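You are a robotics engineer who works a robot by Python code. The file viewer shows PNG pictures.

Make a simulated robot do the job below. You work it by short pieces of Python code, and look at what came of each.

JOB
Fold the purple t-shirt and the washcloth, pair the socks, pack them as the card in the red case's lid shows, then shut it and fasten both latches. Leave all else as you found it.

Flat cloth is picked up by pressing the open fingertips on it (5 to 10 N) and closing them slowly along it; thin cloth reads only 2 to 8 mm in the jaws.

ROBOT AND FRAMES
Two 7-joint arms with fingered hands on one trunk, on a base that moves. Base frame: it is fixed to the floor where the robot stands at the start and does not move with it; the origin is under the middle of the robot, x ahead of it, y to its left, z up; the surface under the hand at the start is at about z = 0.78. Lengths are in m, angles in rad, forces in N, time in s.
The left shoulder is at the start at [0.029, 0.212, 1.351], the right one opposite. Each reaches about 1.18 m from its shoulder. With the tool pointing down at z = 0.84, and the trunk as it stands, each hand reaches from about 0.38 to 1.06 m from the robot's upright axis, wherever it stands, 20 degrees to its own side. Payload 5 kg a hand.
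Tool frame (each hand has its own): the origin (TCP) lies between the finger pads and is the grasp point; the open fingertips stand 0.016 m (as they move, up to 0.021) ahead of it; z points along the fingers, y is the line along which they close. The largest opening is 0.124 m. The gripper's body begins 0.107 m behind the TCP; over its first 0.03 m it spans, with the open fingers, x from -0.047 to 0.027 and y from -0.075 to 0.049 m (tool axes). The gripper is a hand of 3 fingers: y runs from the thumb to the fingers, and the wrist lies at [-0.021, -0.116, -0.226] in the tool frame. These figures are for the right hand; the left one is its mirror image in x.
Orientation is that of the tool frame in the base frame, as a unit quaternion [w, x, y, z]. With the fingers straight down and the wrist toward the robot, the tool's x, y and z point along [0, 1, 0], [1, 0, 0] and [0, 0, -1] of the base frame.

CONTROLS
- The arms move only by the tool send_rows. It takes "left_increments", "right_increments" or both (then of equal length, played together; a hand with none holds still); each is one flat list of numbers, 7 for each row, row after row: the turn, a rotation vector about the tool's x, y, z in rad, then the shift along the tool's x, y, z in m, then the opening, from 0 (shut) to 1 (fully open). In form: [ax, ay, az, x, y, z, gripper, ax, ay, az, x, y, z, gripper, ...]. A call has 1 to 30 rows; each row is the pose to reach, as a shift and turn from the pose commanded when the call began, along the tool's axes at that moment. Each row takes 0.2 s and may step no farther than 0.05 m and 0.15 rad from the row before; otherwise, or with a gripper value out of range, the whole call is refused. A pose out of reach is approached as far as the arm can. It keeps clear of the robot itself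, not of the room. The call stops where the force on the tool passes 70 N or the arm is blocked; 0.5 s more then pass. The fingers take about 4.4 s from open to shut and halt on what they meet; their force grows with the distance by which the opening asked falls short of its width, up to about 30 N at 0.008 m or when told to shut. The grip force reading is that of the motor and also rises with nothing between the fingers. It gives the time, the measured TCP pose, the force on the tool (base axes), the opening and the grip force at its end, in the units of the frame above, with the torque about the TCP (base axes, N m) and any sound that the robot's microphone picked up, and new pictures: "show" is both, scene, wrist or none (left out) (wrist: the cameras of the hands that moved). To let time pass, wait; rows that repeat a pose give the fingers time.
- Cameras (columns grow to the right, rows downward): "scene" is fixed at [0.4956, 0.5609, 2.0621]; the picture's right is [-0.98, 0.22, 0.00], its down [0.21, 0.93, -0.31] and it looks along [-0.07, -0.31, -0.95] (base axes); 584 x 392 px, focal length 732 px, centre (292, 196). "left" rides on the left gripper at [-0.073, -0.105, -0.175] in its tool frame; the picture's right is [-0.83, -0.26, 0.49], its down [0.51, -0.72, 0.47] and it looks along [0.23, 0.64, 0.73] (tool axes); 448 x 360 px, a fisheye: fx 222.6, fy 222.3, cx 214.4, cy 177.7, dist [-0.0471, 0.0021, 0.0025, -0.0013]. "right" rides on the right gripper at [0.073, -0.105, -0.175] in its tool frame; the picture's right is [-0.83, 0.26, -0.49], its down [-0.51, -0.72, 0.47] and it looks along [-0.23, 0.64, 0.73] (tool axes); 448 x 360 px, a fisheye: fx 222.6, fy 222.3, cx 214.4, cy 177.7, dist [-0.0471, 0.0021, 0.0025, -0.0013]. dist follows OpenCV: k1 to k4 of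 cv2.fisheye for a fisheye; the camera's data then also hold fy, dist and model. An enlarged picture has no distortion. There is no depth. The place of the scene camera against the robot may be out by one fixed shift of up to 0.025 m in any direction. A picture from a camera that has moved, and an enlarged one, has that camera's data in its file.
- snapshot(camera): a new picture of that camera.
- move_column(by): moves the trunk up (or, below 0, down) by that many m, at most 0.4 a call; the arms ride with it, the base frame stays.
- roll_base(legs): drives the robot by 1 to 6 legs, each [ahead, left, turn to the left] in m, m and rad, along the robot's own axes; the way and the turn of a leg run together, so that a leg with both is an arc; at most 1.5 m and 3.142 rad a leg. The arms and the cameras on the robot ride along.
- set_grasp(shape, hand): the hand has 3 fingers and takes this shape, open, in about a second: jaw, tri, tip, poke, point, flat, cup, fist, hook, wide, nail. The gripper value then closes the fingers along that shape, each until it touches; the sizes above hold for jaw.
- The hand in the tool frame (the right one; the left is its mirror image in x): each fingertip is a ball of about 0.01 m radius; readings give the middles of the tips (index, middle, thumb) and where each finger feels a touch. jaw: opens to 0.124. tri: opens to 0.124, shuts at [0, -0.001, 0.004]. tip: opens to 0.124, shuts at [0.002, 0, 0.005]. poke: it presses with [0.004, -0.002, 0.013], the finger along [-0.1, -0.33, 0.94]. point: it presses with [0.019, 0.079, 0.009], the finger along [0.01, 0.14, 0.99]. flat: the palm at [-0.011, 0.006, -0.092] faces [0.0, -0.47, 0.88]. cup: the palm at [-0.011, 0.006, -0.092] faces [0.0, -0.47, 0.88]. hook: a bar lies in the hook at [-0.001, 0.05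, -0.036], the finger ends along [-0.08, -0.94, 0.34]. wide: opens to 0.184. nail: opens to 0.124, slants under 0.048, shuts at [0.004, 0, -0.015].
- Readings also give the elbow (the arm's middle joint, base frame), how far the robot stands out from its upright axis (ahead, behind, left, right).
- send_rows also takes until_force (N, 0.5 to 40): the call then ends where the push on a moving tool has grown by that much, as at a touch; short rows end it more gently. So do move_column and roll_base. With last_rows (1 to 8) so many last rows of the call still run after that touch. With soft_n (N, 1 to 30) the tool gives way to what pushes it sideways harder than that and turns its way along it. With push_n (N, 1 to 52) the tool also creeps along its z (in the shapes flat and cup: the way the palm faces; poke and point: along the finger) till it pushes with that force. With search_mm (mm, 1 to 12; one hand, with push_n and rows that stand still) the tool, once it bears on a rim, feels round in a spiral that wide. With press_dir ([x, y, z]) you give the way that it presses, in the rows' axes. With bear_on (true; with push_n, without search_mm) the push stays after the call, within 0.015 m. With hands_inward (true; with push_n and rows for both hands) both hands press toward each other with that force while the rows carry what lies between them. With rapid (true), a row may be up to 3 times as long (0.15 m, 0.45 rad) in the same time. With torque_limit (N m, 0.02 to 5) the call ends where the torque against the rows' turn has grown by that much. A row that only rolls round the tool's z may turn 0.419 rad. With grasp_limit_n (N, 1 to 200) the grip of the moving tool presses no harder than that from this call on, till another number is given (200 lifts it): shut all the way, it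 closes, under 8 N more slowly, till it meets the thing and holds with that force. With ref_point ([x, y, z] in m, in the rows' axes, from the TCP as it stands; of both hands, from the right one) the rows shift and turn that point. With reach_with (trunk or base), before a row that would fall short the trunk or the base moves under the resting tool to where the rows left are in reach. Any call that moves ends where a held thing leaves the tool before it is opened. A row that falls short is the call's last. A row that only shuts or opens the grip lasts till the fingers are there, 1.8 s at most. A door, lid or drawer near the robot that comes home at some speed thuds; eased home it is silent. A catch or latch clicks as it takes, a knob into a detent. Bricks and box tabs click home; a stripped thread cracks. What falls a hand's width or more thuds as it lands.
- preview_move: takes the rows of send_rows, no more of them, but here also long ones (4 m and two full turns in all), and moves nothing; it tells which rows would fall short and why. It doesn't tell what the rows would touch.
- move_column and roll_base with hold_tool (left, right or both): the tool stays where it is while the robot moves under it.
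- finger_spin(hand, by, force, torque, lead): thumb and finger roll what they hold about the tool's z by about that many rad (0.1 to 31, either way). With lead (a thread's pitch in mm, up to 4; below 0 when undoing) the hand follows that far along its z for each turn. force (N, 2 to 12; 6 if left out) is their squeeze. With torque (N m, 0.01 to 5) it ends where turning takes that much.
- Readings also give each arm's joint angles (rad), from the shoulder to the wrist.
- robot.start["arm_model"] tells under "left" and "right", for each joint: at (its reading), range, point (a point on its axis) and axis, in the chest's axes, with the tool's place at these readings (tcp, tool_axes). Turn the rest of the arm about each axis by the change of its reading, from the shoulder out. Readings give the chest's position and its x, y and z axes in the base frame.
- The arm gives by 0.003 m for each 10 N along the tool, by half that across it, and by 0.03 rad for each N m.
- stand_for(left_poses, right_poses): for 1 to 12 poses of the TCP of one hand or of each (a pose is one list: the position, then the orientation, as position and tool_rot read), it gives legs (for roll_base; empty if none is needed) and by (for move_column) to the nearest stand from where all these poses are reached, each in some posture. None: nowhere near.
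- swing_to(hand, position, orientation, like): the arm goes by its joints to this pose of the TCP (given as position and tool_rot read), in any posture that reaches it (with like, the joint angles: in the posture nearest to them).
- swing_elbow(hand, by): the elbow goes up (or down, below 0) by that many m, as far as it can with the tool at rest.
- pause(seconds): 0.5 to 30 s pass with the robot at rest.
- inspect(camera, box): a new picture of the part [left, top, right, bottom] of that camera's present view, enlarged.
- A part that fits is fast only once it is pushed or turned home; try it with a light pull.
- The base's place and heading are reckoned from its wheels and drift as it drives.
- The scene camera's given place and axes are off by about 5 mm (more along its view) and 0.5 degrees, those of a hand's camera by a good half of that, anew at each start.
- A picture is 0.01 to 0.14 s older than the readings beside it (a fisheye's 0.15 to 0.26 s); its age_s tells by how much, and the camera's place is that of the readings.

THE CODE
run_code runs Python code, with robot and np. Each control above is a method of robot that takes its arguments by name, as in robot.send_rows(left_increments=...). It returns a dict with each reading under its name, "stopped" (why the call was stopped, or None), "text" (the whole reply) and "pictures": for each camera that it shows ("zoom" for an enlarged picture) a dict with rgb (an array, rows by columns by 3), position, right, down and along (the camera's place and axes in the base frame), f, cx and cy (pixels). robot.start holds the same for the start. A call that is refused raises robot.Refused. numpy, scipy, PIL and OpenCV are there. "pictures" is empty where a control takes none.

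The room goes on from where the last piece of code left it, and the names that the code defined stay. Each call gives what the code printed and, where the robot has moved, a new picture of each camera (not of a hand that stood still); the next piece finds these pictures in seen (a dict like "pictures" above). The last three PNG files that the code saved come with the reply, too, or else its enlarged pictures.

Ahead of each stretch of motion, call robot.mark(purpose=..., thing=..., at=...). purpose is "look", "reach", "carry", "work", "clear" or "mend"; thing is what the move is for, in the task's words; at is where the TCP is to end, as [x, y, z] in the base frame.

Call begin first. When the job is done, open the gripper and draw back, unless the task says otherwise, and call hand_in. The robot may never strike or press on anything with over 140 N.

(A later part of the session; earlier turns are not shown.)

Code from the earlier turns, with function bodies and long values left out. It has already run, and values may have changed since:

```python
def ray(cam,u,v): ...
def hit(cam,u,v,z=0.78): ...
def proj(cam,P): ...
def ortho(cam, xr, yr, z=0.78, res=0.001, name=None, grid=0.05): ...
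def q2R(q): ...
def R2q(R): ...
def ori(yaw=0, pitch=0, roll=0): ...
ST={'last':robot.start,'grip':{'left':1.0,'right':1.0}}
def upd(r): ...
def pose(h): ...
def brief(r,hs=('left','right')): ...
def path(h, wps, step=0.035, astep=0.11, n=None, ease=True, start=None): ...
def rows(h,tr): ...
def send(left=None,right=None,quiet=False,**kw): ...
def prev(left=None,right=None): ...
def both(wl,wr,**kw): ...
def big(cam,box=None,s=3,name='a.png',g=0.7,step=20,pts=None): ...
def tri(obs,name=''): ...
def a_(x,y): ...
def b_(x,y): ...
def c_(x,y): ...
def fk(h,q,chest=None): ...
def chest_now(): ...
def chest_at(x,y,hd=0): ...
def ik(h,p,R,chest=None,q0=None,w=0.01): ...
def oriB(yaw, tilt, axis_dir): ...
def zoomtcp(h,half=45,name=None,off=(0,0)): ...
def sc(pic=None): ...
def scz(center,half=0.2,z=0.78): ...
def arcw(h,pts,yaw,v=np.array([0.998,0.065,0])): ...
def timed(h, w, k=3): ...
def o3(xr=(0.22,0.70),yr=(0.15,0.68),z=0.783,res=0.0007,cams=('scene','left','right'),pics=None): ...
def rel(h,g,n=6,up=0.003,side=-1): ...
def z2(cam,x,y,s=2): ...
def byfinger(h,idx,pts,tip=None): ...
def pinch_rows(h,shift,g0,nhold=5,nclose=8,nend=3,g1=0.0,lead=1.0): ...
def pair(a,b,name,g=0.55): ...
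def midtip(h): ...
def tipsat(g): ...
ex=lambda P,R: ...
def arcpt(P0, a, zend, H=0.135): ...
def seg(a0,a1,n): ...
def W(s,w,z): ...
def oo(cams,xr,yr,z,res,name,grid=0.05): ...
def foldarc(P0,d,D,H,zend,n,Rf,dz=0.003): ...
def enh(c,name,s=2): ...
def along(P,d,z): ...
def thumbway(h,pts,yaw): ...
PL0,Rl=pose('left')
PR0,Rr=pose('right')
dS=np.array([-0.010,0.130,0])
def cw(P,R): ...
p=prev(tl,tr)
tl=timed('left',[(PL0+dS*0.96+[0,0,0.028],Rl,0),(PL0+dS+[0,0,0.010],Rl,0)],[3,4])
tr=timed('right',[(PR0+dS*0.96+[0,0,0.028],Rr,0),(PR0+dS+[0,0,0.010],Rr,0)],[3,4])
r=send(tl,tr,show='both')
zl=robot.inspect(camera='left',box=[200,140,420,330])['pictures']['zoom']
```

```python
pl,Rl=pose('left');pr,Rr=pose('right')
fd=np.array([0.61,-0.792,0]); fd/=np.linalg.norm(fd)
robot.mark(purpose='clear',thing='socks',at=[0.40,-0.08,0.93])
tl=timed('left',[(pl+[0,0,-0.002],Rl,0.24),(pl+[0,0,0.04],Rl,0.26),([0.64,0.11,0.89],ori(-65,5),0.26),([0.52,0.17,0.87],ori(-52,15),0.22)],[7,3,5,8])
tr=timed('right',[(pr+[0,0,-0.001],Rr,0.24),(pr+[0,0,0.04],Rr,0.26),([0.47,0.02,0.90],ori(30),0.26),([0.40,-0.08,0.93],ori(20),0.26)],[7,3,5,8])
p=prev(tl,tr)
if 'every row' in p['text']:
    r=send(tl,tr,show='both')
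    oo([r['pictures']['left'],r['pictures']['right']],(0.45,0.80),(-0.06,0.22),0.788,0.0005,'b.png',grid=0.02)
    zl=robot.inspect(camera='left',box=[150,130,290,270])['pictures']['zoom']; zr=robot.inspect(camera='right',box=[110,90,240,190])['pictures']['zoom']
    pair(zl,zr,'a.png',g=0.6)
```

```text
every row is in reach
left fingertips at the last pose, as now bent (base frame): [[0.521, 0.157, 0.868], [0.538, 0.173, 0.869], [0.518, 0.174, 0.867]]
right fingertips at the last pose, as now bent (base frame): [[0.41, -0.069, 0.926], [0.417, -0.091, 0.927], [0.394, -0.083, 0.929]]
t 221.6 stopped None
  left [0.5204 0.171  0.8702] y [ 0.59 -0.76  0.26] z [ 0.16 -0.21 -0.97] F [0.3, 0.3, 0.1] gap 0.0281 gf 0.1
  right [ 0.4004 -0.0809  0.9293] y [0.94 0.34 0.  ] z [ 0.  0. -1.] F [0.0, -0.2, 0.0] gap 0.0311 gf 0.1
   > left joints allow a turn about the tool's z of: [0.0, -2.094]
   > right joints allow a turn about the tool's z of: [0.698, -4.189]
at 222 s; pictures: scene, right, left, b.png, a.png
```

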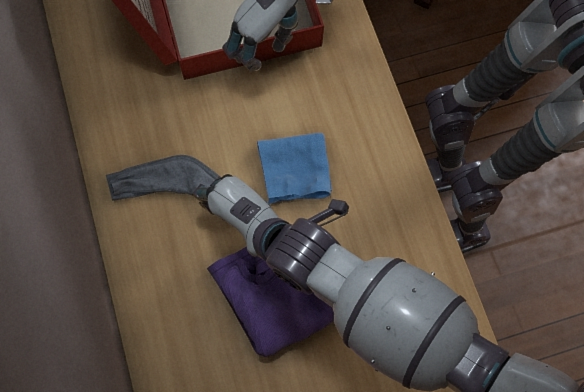

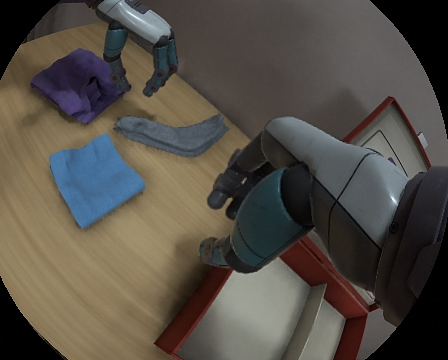

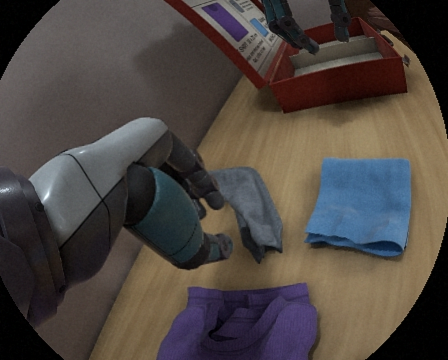

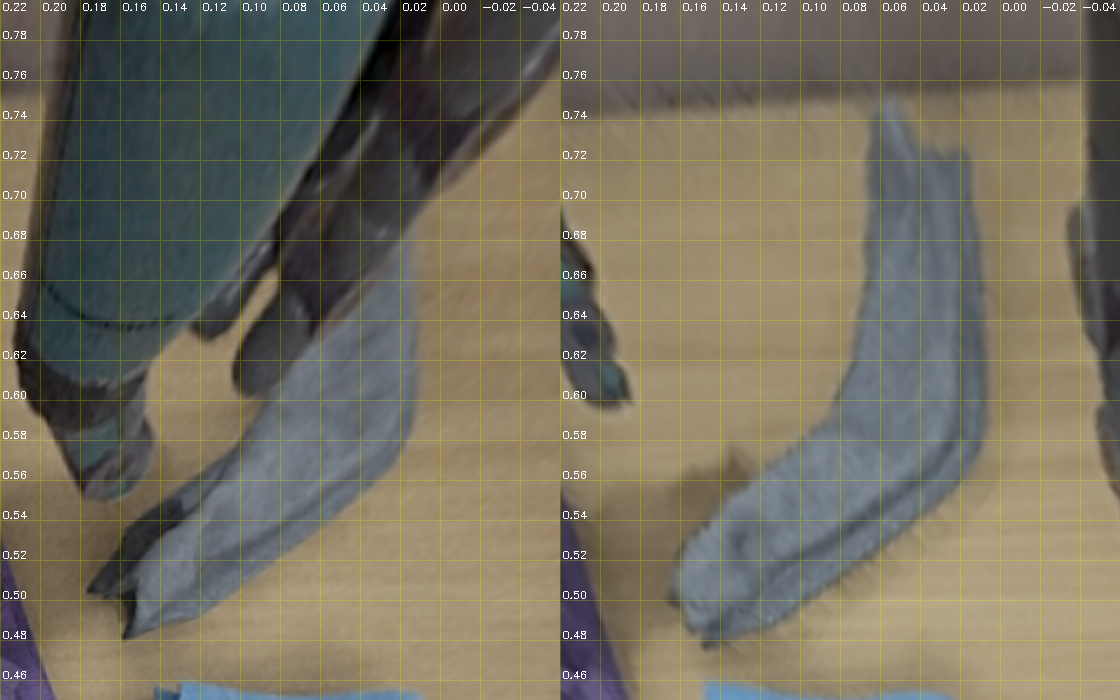

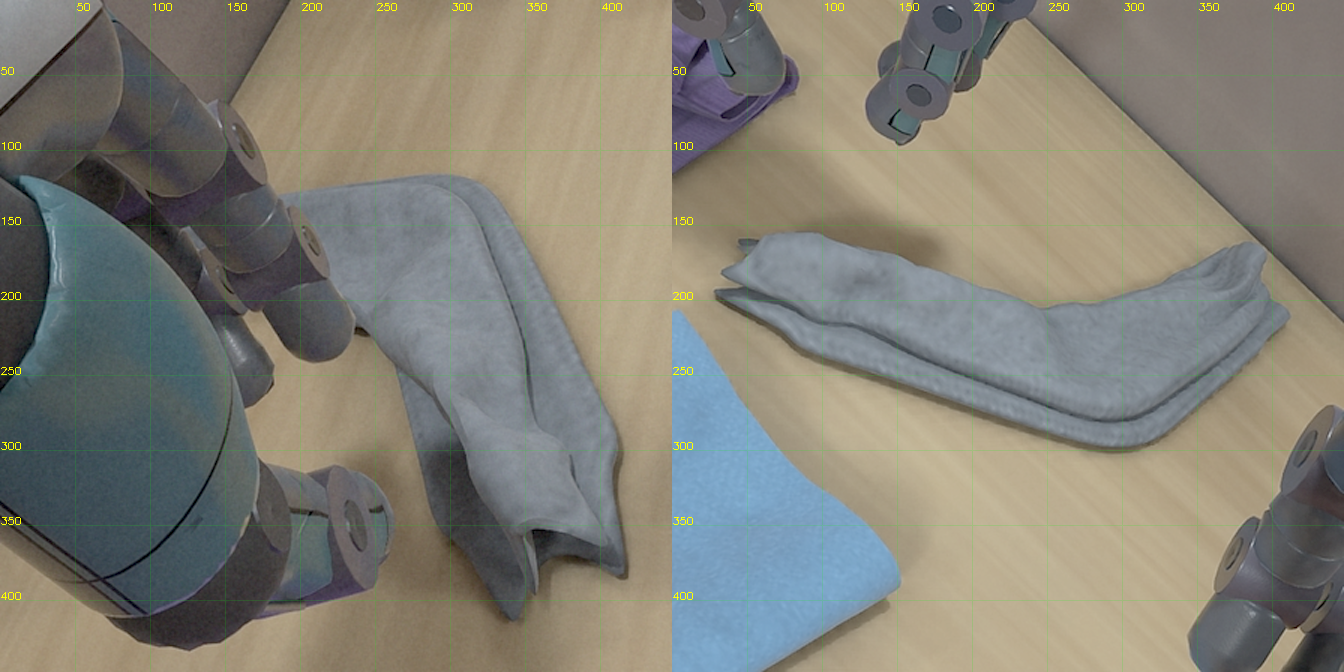

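```python
YS=-52.4
tl=timed('left',[([0.510,0.141,0.835],ori(YS,9),0.25),([0.510,0.138,0.808],ori(YS,7),0.25)],[4,3])
p=prev(left=tl)
if 'every row' in p['text']:
    robot.mark(purpose='reach',thing='socks, both toes',at=[0.510,0.138,0.80])
    r=send(left=tl)
    r=send(left=pinch_rows('left',fd*0.011,0.25,nclose=10),push_n=8,grasp_limit_n=15,show='both')
    print(r['left_fingertips'])
    zr=robot.inspect(camera='right',box=[110,95,200,185])['pictures']['zoom']
    pair(zoomtcp('left',60),zr,'a.png',g=0.6)
```

```text
every row is in reach
left fingertips at the last pose, as now bent (base frame): [[0.517, 0.113, 0.805], [0.537, 0.128, 0.805], [0.495, 0.156, 0.8]]
t 223.4 stopped None
  left [0.5108 0.1377 0.8076] y [ 0.61 -0.78  0.12] z [ 0.07 -0.1  -0.99] F [0.2, 0.2, 0.0] gap 0.0311 gf 0.1
   > left joints allow a turn about the tool's z of: [3.316, -2.094]
t 227.3 stopped None
  left [0.5171 0.1281 0.7994] y [ 0.61 -0.78  0.12] z [ 0.07 -0.1  -0.99] F [-1.1, 0.6, 7.7] gap 0.0092 gf 15.4
   > left_mean force: [-0.78, 0.98, 7.72]
   > right_mean force: [0.27, -0.05, -0.05]
   > left joints allow a turn about the tool's z of: [3.316, -2.793]
[[-0.008, 0.0107, 0.0037], [0.0154, 0.0106, 0.0029], [-0.0012, -0.0096, 0.0013]]
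at 227 s; pictures: scene, left, a.png
```

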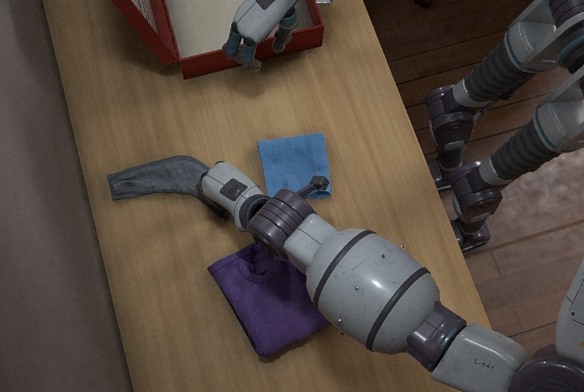

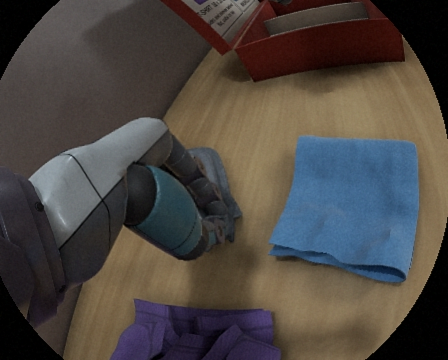

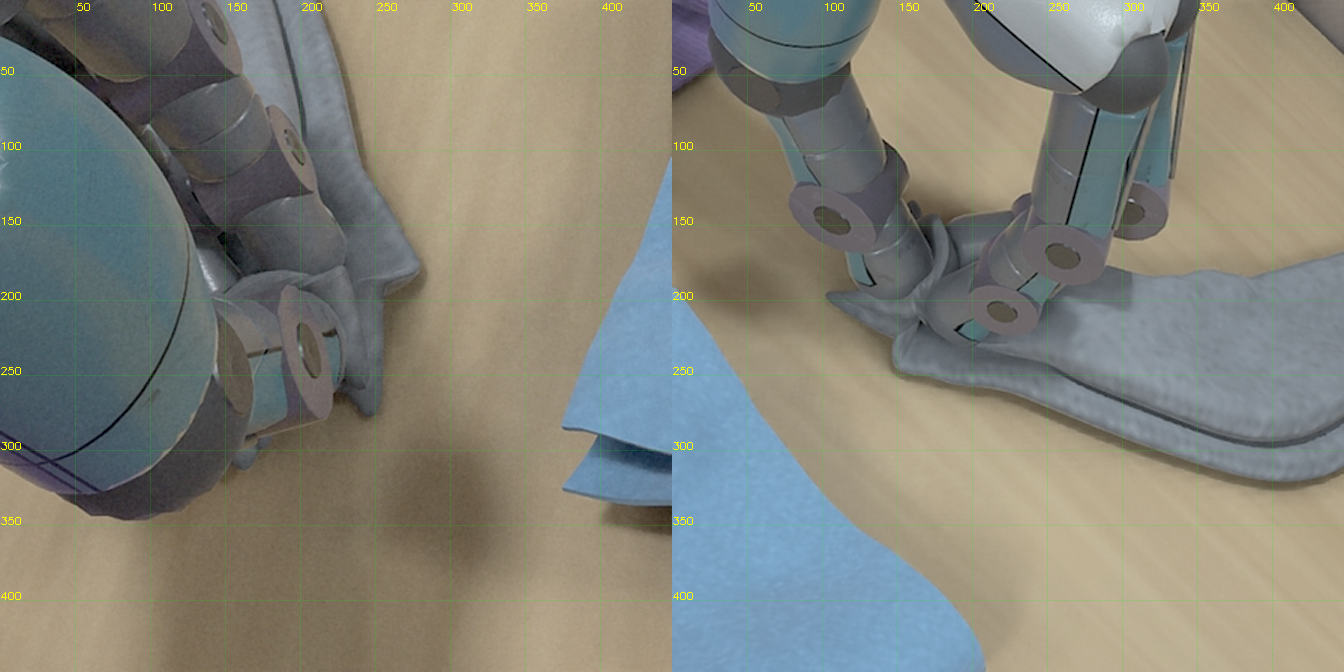

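```python
PL0,_=pose('left')
def P_(d,z): q=PL0+fd*d; q[2]=z; return q
tl=timed('left',[(P_(0.004,0.822),ori(YS,-3),0),(P_(0.024,0.843),ori(YS,-18),0)],[4,4])
p=prev(left=tl)
if 'every row' in p['text']:
    robot.mark(purpose='work',thing='socks, roll from the toes',at=list(P_(0.08,0.826)))
    r=send(left=tl,show='both')
    zr=robot.inspect(camera='right',box=[110,85,200,175])['pictures']['zoom']
    pair(zoomtcp('left',60),zr,'a.png',g=0.6)
```

```text
every row is in reach
left fingertips at the last pose, as now bent (base frame): [[0.531, 0.096, 0.832], [0.549, 0.111, 0.833], [0.526, 0.115, 0.841]]
t 229.4 stopped None
  left [0.5321 0.1084 0.8391] y [ 0.58 -0.75 -0.31] z [-0.19  0.25 -0.95] F [0.6, 0.3, -0.6] gap 0.0015 gf 14.8
   > left joints allow a turn about the tool's z of: [3.142, -2.793]
at 230 s; pictures: scene, left, a.png
```

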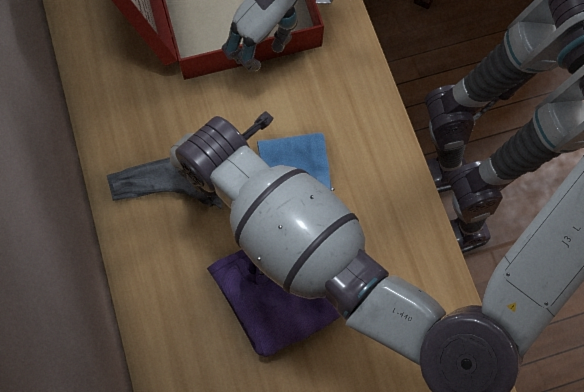

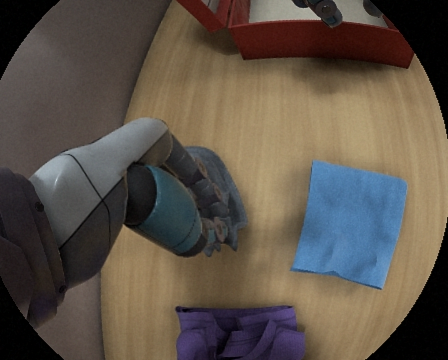

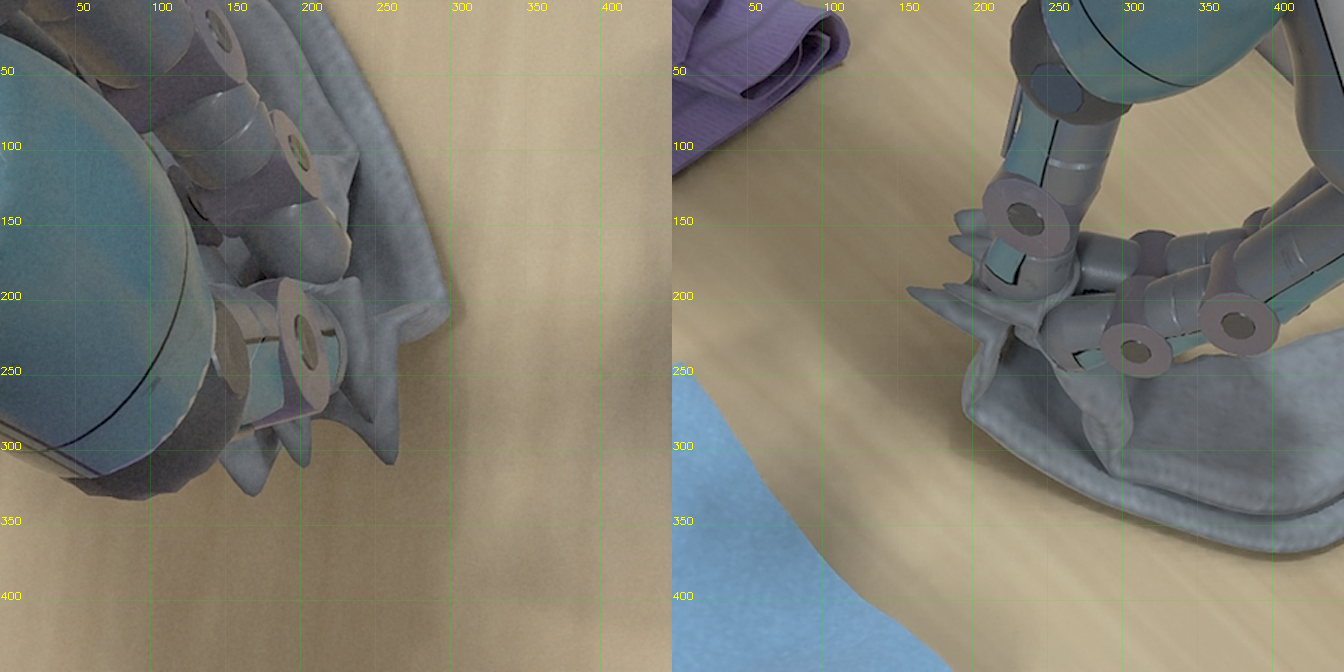

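```python
tl=timed('left',[(P_(0.052,0.843),ori(YS,-30),0),(P_(0.078,0.832),ori(YS,-39),0),(P_(0.090,0.820),ori(YS,-45),0)],[3,3,3])
p=prev(left=tl)
if 'every row' in p['text']:
    r=send(left=tl,show='both')
    zr=robot.inspect(camera='right',box=[120,90,220,180])['pictures']['zoom']
    pair(zoomtcp('left',60),zr,'a.png',g=0.6)
```

```text
every row is in reach
left fingertips at the last pose, as now bent (base frame): [[0.567, 0.048, 0.81], [0.586, 0.064, 0.812], [0.568, 0.062, 0.824]]
t 231.9 stopped None
  left [0.5723 0.0564 0.8208] y [ 0.43 -0.56 -0.71] z [-0.43  0.56 -0.71] F [0.9, -0.1, -0.5] gap 0.0011 gf 14.9
   > left joints allow a turn about the tool's z of: [1.222, -2.269]
at 232 s; pictures: scene, left, a.png
```

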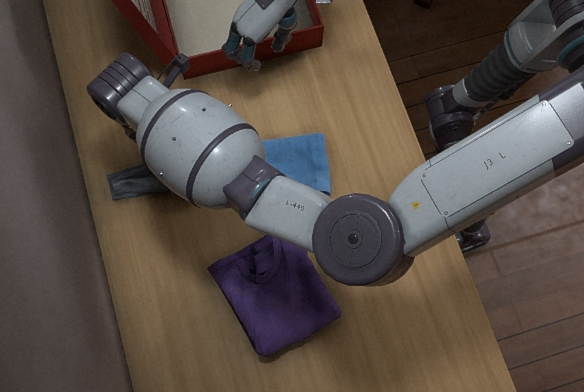

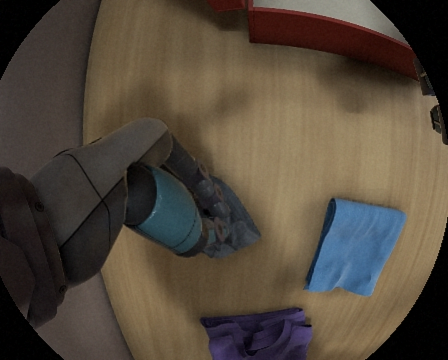

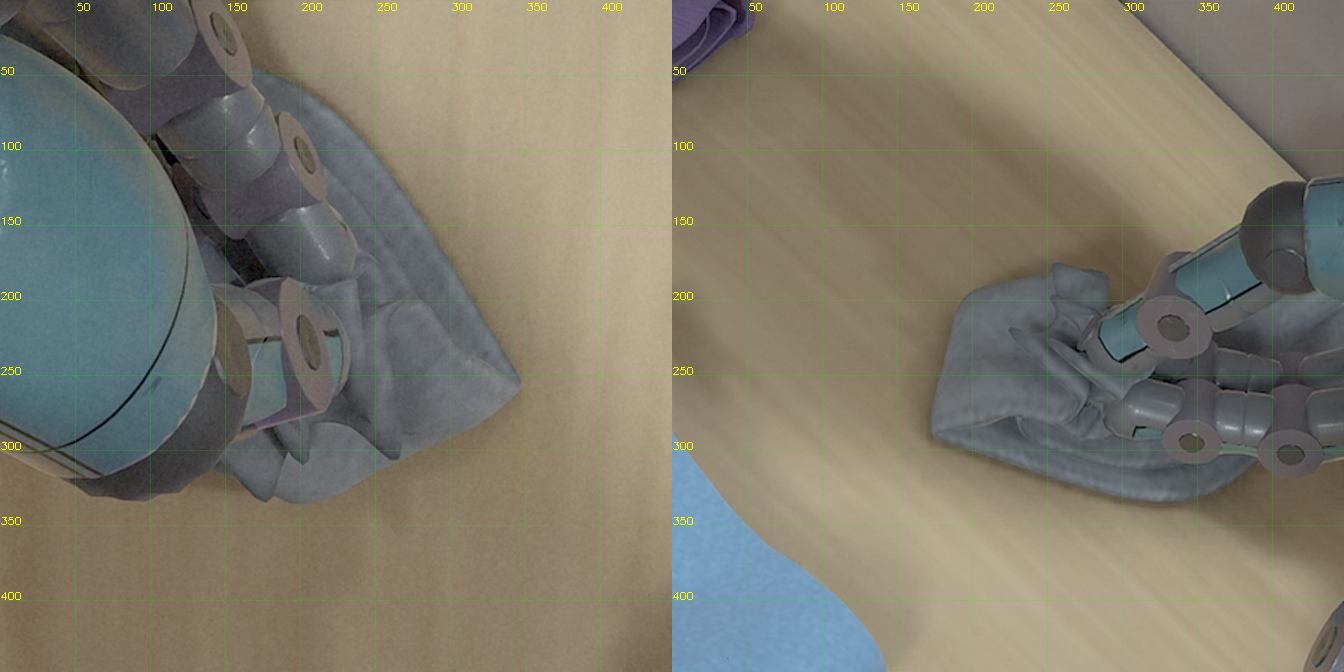

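```python
robot.mark(purpose='clear',thing='socks, toes',at=[0.562,0.07,0.838])
r=send(left=rel('left',0.38,8,up=0.001),show='both')
zr=robot.inspect(camera='right',box=[135,100,215,175])['pictures']['zoom']; zL=zoomtcp('left',55,off=(5,0))
pair(zL,zr,'a.png',g=0.6)
oo([zL,zr],(0.48,0.66),(-0.02,0.16),0.795,0.0003,'b.png',grid=0.02)
```

```text
t 233.9 stopped None
  left [0.5628 0.0689 0.8361] y [ 0.43 -0.56 -0.71] z [-0.43  0.56 -0.71] F [0.3, 0.1, -0.3] gap 0.0429 gf 0.1
   > left joints allow a turn about the tool's z of: [1.396, -2.269]
at 234 s; pictures: scene, left, a.png, b.png
```

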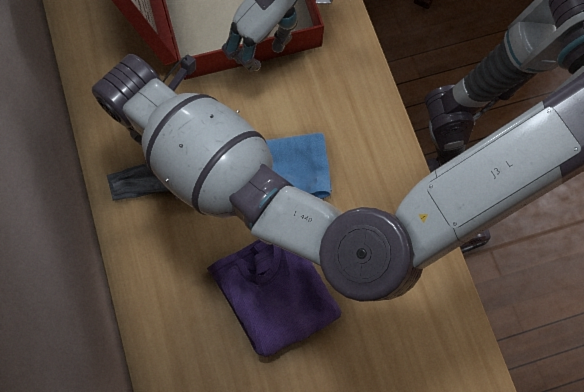

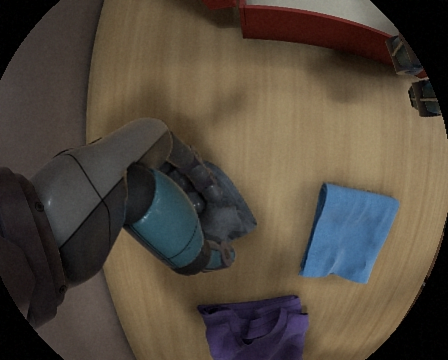

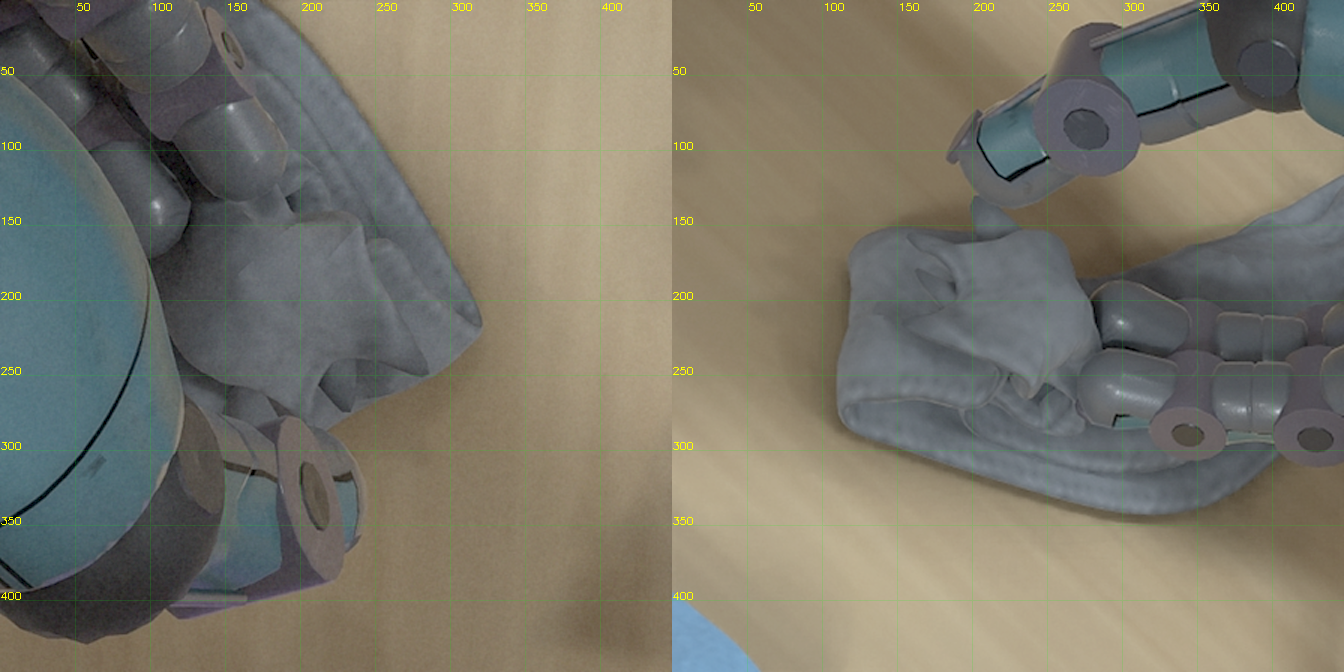

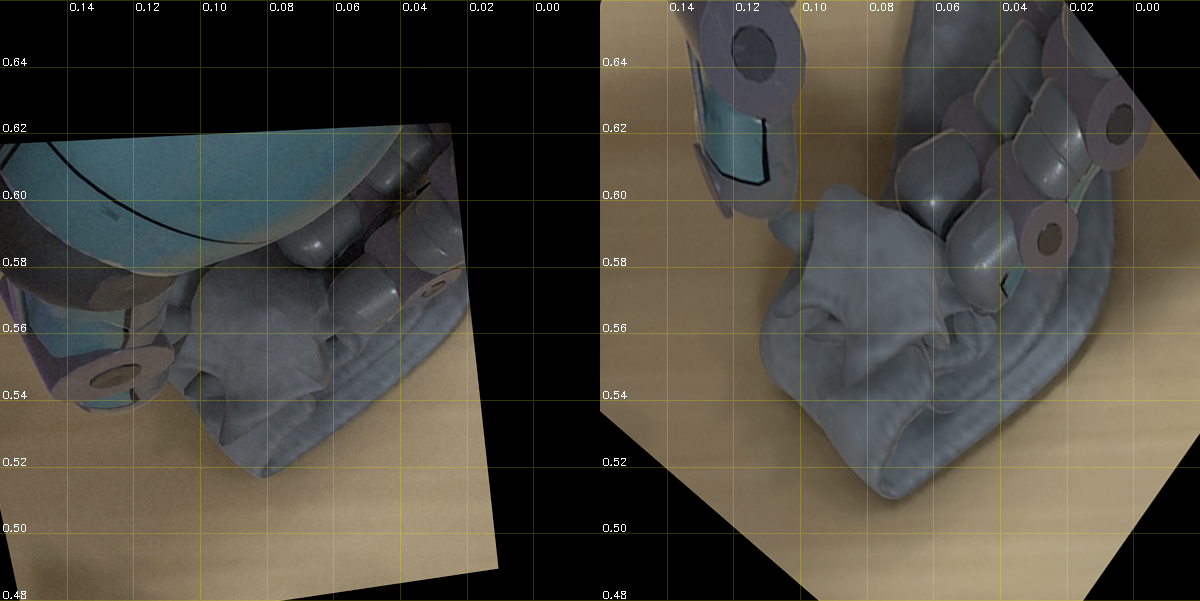

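```python
s=1.5
tri([z2(zL,427,375,s),z2(zr,912-672,331,s)],'spike right (upper)')
tri([z2(zL,350,411,s),z2(zr,875-672,315,s)],'spike 2')
tri([z2(zL,482,326,s),z2(zr,843-672,418,s)],'apex right')
tri([z2(zL,358,222,s),z2(zr,1030-672,395,s)],'crest right')
tri([z2(zL,325,368,s),z2(zr,945-672,300,s)],'notch')
```

```text
spike right (upper) [0.5273 0.0797 0.8168] [3.8 3.8]
spike 2 [0.5413 0.0982 0.7958] [5.3 5.3]
apex right [0.5165 0.0799 0.7896] [3.4 3.4]
crest right [0.5436 0.0539 0.8118] [3.2 3.2]
notch [0.5469 0.0849 0.8104] [3.3 3.3]
at 234 s; pictures: none, as the robot has not moved
```

```python
N0=np.array([0.546,0.087,0])
def Q_(d,z): q=N0+fd*d; q[2]=z; return q
w=thumbway('left',[(Q_(-0.022,0.845),-18,0.38),(Q_(-0.024,0.812),12,0.38),(Q_(-0.002,0.8095),22,0.38),(Q_(0.022,0.817),22,0.38),(Q_(0.058,0.817),22,0.38)],YS)
tl=timed('left',w,[4,5,3,3,4])
p=prev(left=tl)
if 'every row' in p['text']:
    robot.mark(purpose='work',thing='socks, lay the toe tips flat',at=list(w[-1][0]))
    r=send(left=tl,show='both')
    zr=robot.inspect(camera='right',box=[135,100,225,175])['pictures']['zoom']; zL=robot.inspect(camera='left',box=[190,215,310,335])['pictures']['zoom']
    pair(zL,zr,'a.png',g=0.6)
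    oo([zL,zr],(0.48,0.66),(-0.02,0.16),0.795,0.0003,'b.png',grid=0.02)
```

```text
every row is in reach
left fingertips at the last pose, as now bent (base frame): [[0.612, -0.014, 0.841], [0.631, 0.0, 0.841], [0.581, 0.041, 0.817]]
t 238.7 stopped None
  left [0.5993 0.0177 0.8332] y [ 0.56 -0.74  0.37] z [ 0.23 -0.3  -0.93] F [0.1, 0.2, -0.4] gap 0.0451 gf 0.1
   > left joints allow a turn about the tool's z of: [0.175, -2.094]
at 239 s; pictures: scene, left, a.png, b.png
```

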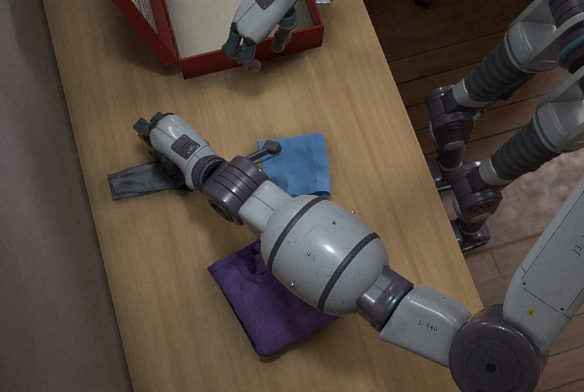

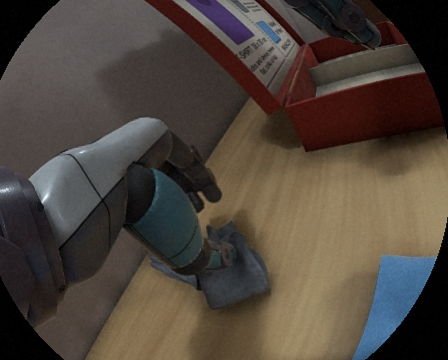

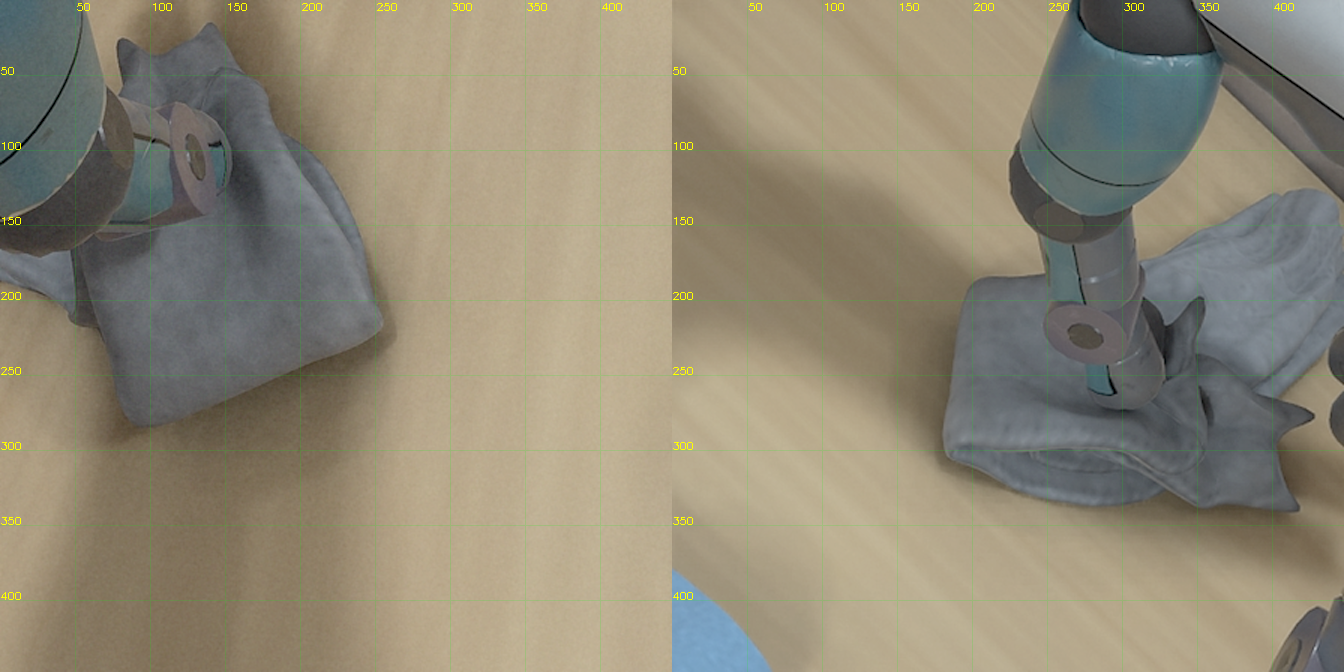

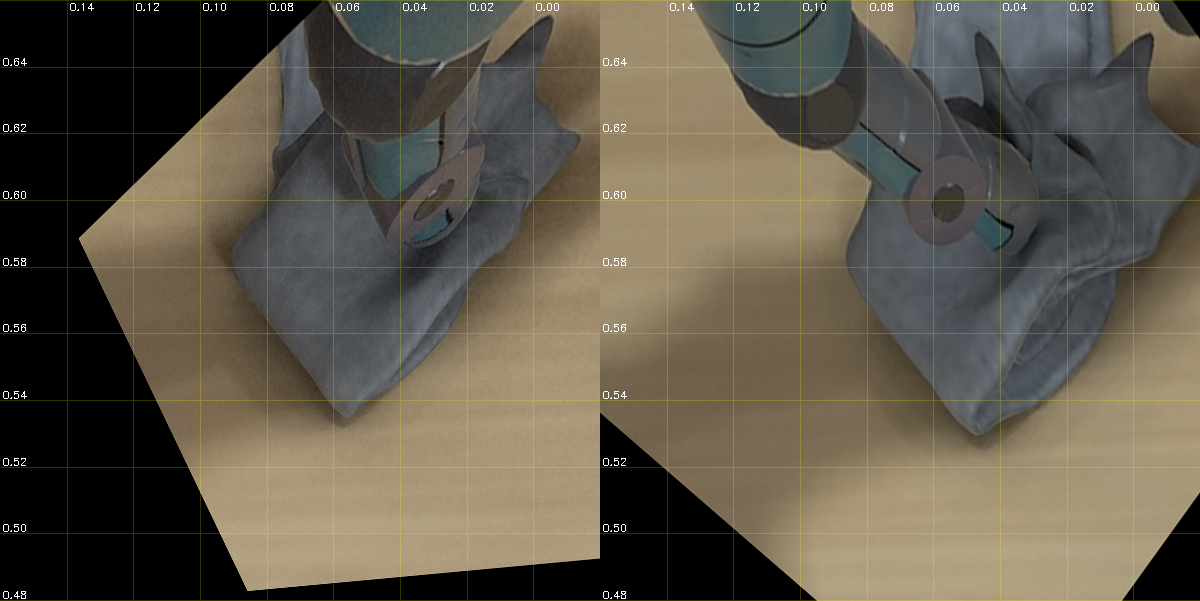

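```python
w=thumbway('left',[(Q_(0.050,0.8145),22,0.38),(Q_(0.003,0.8135),22,0.38)],YS)
tl=timed('left',w,[2,7])
robot.mark(purpose='mend',thing='socks, draw the first turn back',at=list(w[-1][0]))
r=send(left=tl,show='both')
zr=robot.inspect(camera='right',box=[135,100,225,175])['pictures']['zoom']; zL=robot.inspect(camera='left',box=[180,190,300,310])['pictures']['zoom']
pair(zL,zr,'a.png',g=0.6)
oo([zL,zr],(0.48,0.66),(-0.02,0.16),0.795,0.0003,'b.png',grid=0.02)
```

```text
t 240.9 stopped None
  left [0.5667 0.0601 0.8295] y [ 0.57 -0.73  0.38] z [ 0.23 -0.3  -0.93] F [0.3, 0.3, 0.0] gap 0.0451 gf 0.0
   > left joints allow a turn about the tool's z of: [0.175, -2.793]
at 241 s; pictures: scene, left, a.png, b.png
```

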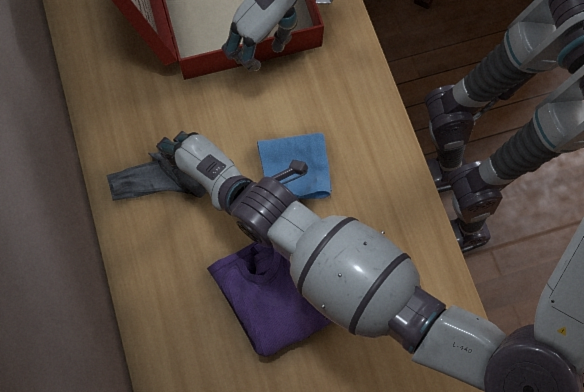

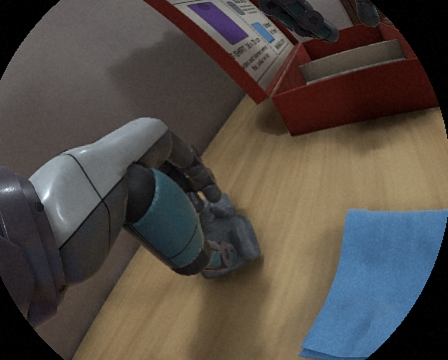

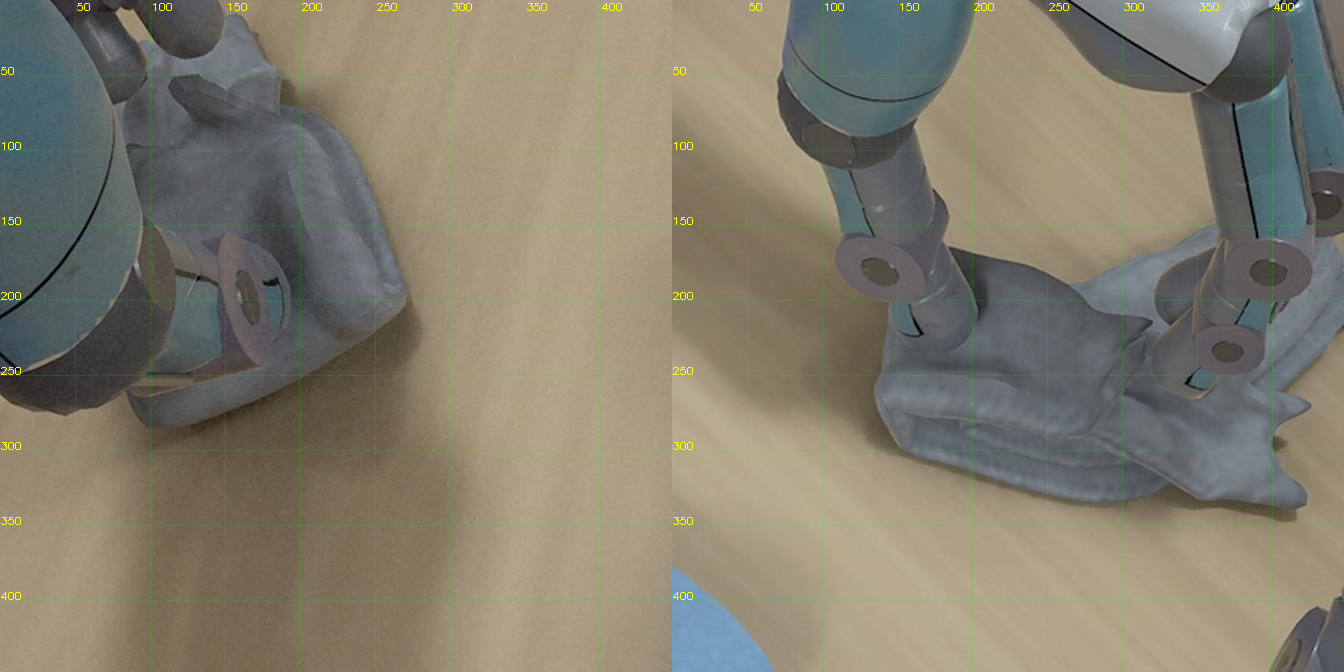

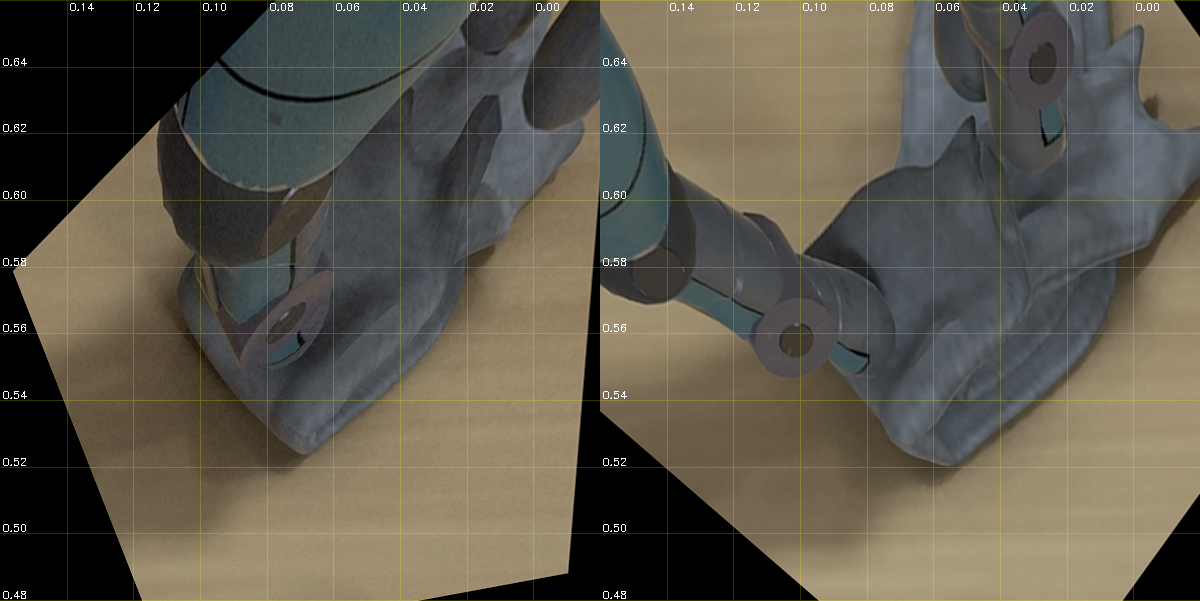

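```python
def fingerway(pts,yaw,h='left'):
    w=[]
    for P,pt,g in pts:
        R=ori(yaw,pt); t_,f_=tipsat(g)
        if h=='left': f_=f_*[-1,1,1]
        w.append((np.array(P)-R.apply(f_),R,g))
    return w
w=fingerway([([0.592,0.030,0.862],12,0.38),([0.640,-0.025,0.84],-20,0.38),([0.642,-0.026,0.798],-30,0.38),([0.627,-0.005,0.800],-30,0.38),([0.610,0.017,0.812],-30,0.38),([0.595,0.037,0.824],-30,0.38)],YS)
tl=timed('left',w,[3,6,4,3,3,3])
p=prev(left=tl)
if 'every row' in p['text']:
    robot.mark(purpose='mend',thing='socks, tuck the inner toe back',at=list(w[-1][0]))
    r=send(left=tl,show='both')
    zr=robot.inspect(camera='right',box=[135,100,225,175])['pictures']['zoom']; zL=robot.inspect(camera='left',box=[165,160,285,280])['pictures']['zoom']
    pair(zL,zr,'a.png',g=0.6)
    oo([zL,zr],(0.48,0.66),(-0.02,0.16),0.795,0.0003,'b.png',grid=0.02)
```

```text
every row is in reach
left fingertips at the last pose, as now bent (base frame): [[0.584, 0.029, 0.824], [0.603, 0.044, 0.824], [0.556, 0.081, 0.859]]
t 245.9 stopped None
  left [0.5748 0.0554 0.8448] y [ 0.53 -0.69 -0.5 ] z [-0.3   0.39 -0.87] F [0.4, 0.0, -0.3] gap 0.0451 gf 0.0
   > left joints allow a turn about the tool's z of: [1.745, -2.793]
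at 246 s; pictures: scene, left, a.png, b.png
```

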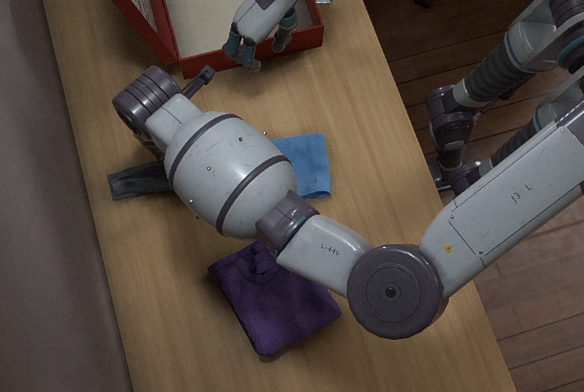

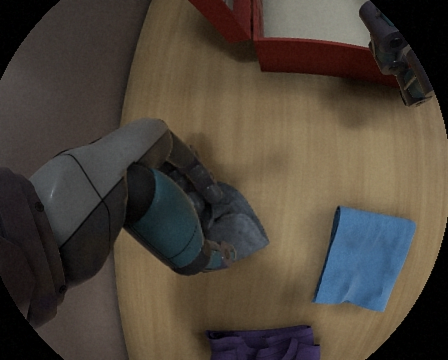

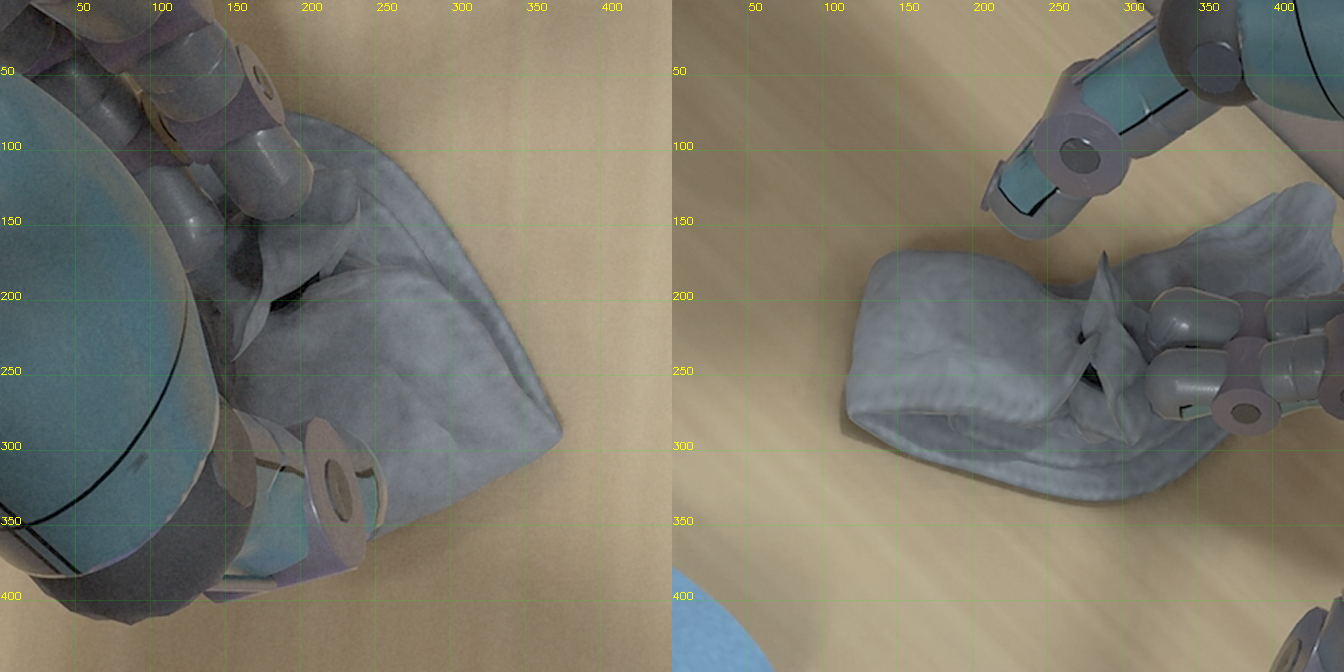

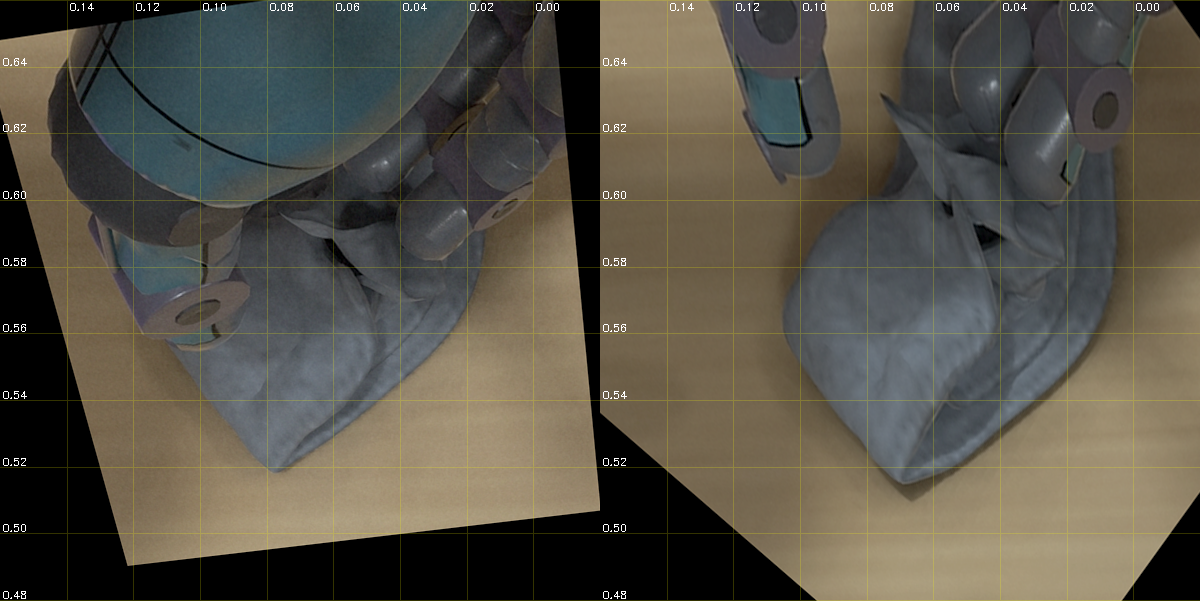

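```python
print(ST['last']['time'],pose('left')[0],ST['grip'])
TH=np.array([0.531,0.106,0.0]); Rg=ori(YS,8); t_,f_=tipsat(0.34)
Pg=TH+[0,0,0.803]-Rg.apply(t_); print(Pg,Pg+Rg.apply(f_*[-1,1,1]))
w=fingerway([([0.578,0.052,0.828],-10,0.36)],YS)+[(Pg+[0,0,0.014],Rg,0.34),(Pg,Rg,0.34)]
tl=timed('left',w,[4,4,3])
p=prev(left=tl)
if 'every row' in p['text']:
    robot.mark(purpose='reach',thing='socks, the started roll',at=list(Pg))
    r=send(left=tl)
    r=send(left=pinch_rows('left',fd*0.010,0.34,nclose=12),push_n=8,grasp_limit_n=15,show='both')
    print(r['left_fingertips'])
    zr=robot.inspect(camera='right',box=[130,95,220,175])['pictures']['zoom']
    pair(zoomtcp('left',60),zr,'a.png',g=0.6)
```

```text
245.9 [0.5748 0.0554 0.8448] {'left': 0.38, 'right': 0.26}
[0.5497 0.0817 0.8108] [0.5723 0.059  0.8103]
every row is in reach
left fingertips at the last pose, as now bent (base frame): [[0.563, 0.05, 0.811], [0.582, 0.065, 0.811], [0.53, 0.108, 0.803]]
t 248.6 stopped None
  left [0.5502 0.082  0.8116] y [ 0.61 -0.79  0.13] z [ 0.08 -0.1  -0.99] F [0.1, 0.2, 0.7] gap 0.0433 gf 0.1
   > left joints allow a turn about the tool's z of: [3.142, -2.443]
t 255.3 stopped None
  left [0.5574 0.0719 0.8029] y [ 0.61 -0.78  0.14] z [ 0.09 -0.11 -0.99] F [0.3, -0.6, 7.5] gap 0.0107 gf 14.8
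   > left_mean force: [0.36, -0.44, 7.88]
   > right_mean force: [0.21, -0.2, 0.15]
   > left joints allow a turn about the tool's z of: [3.142, -2.443]
[[-0.0073, 0.0138, 0.0037], [0.0156, 0.014, 0.0022], [-0.0002, -0.0085, 0.0027]]
at 256 s; pictures: scene, left, a.png
```

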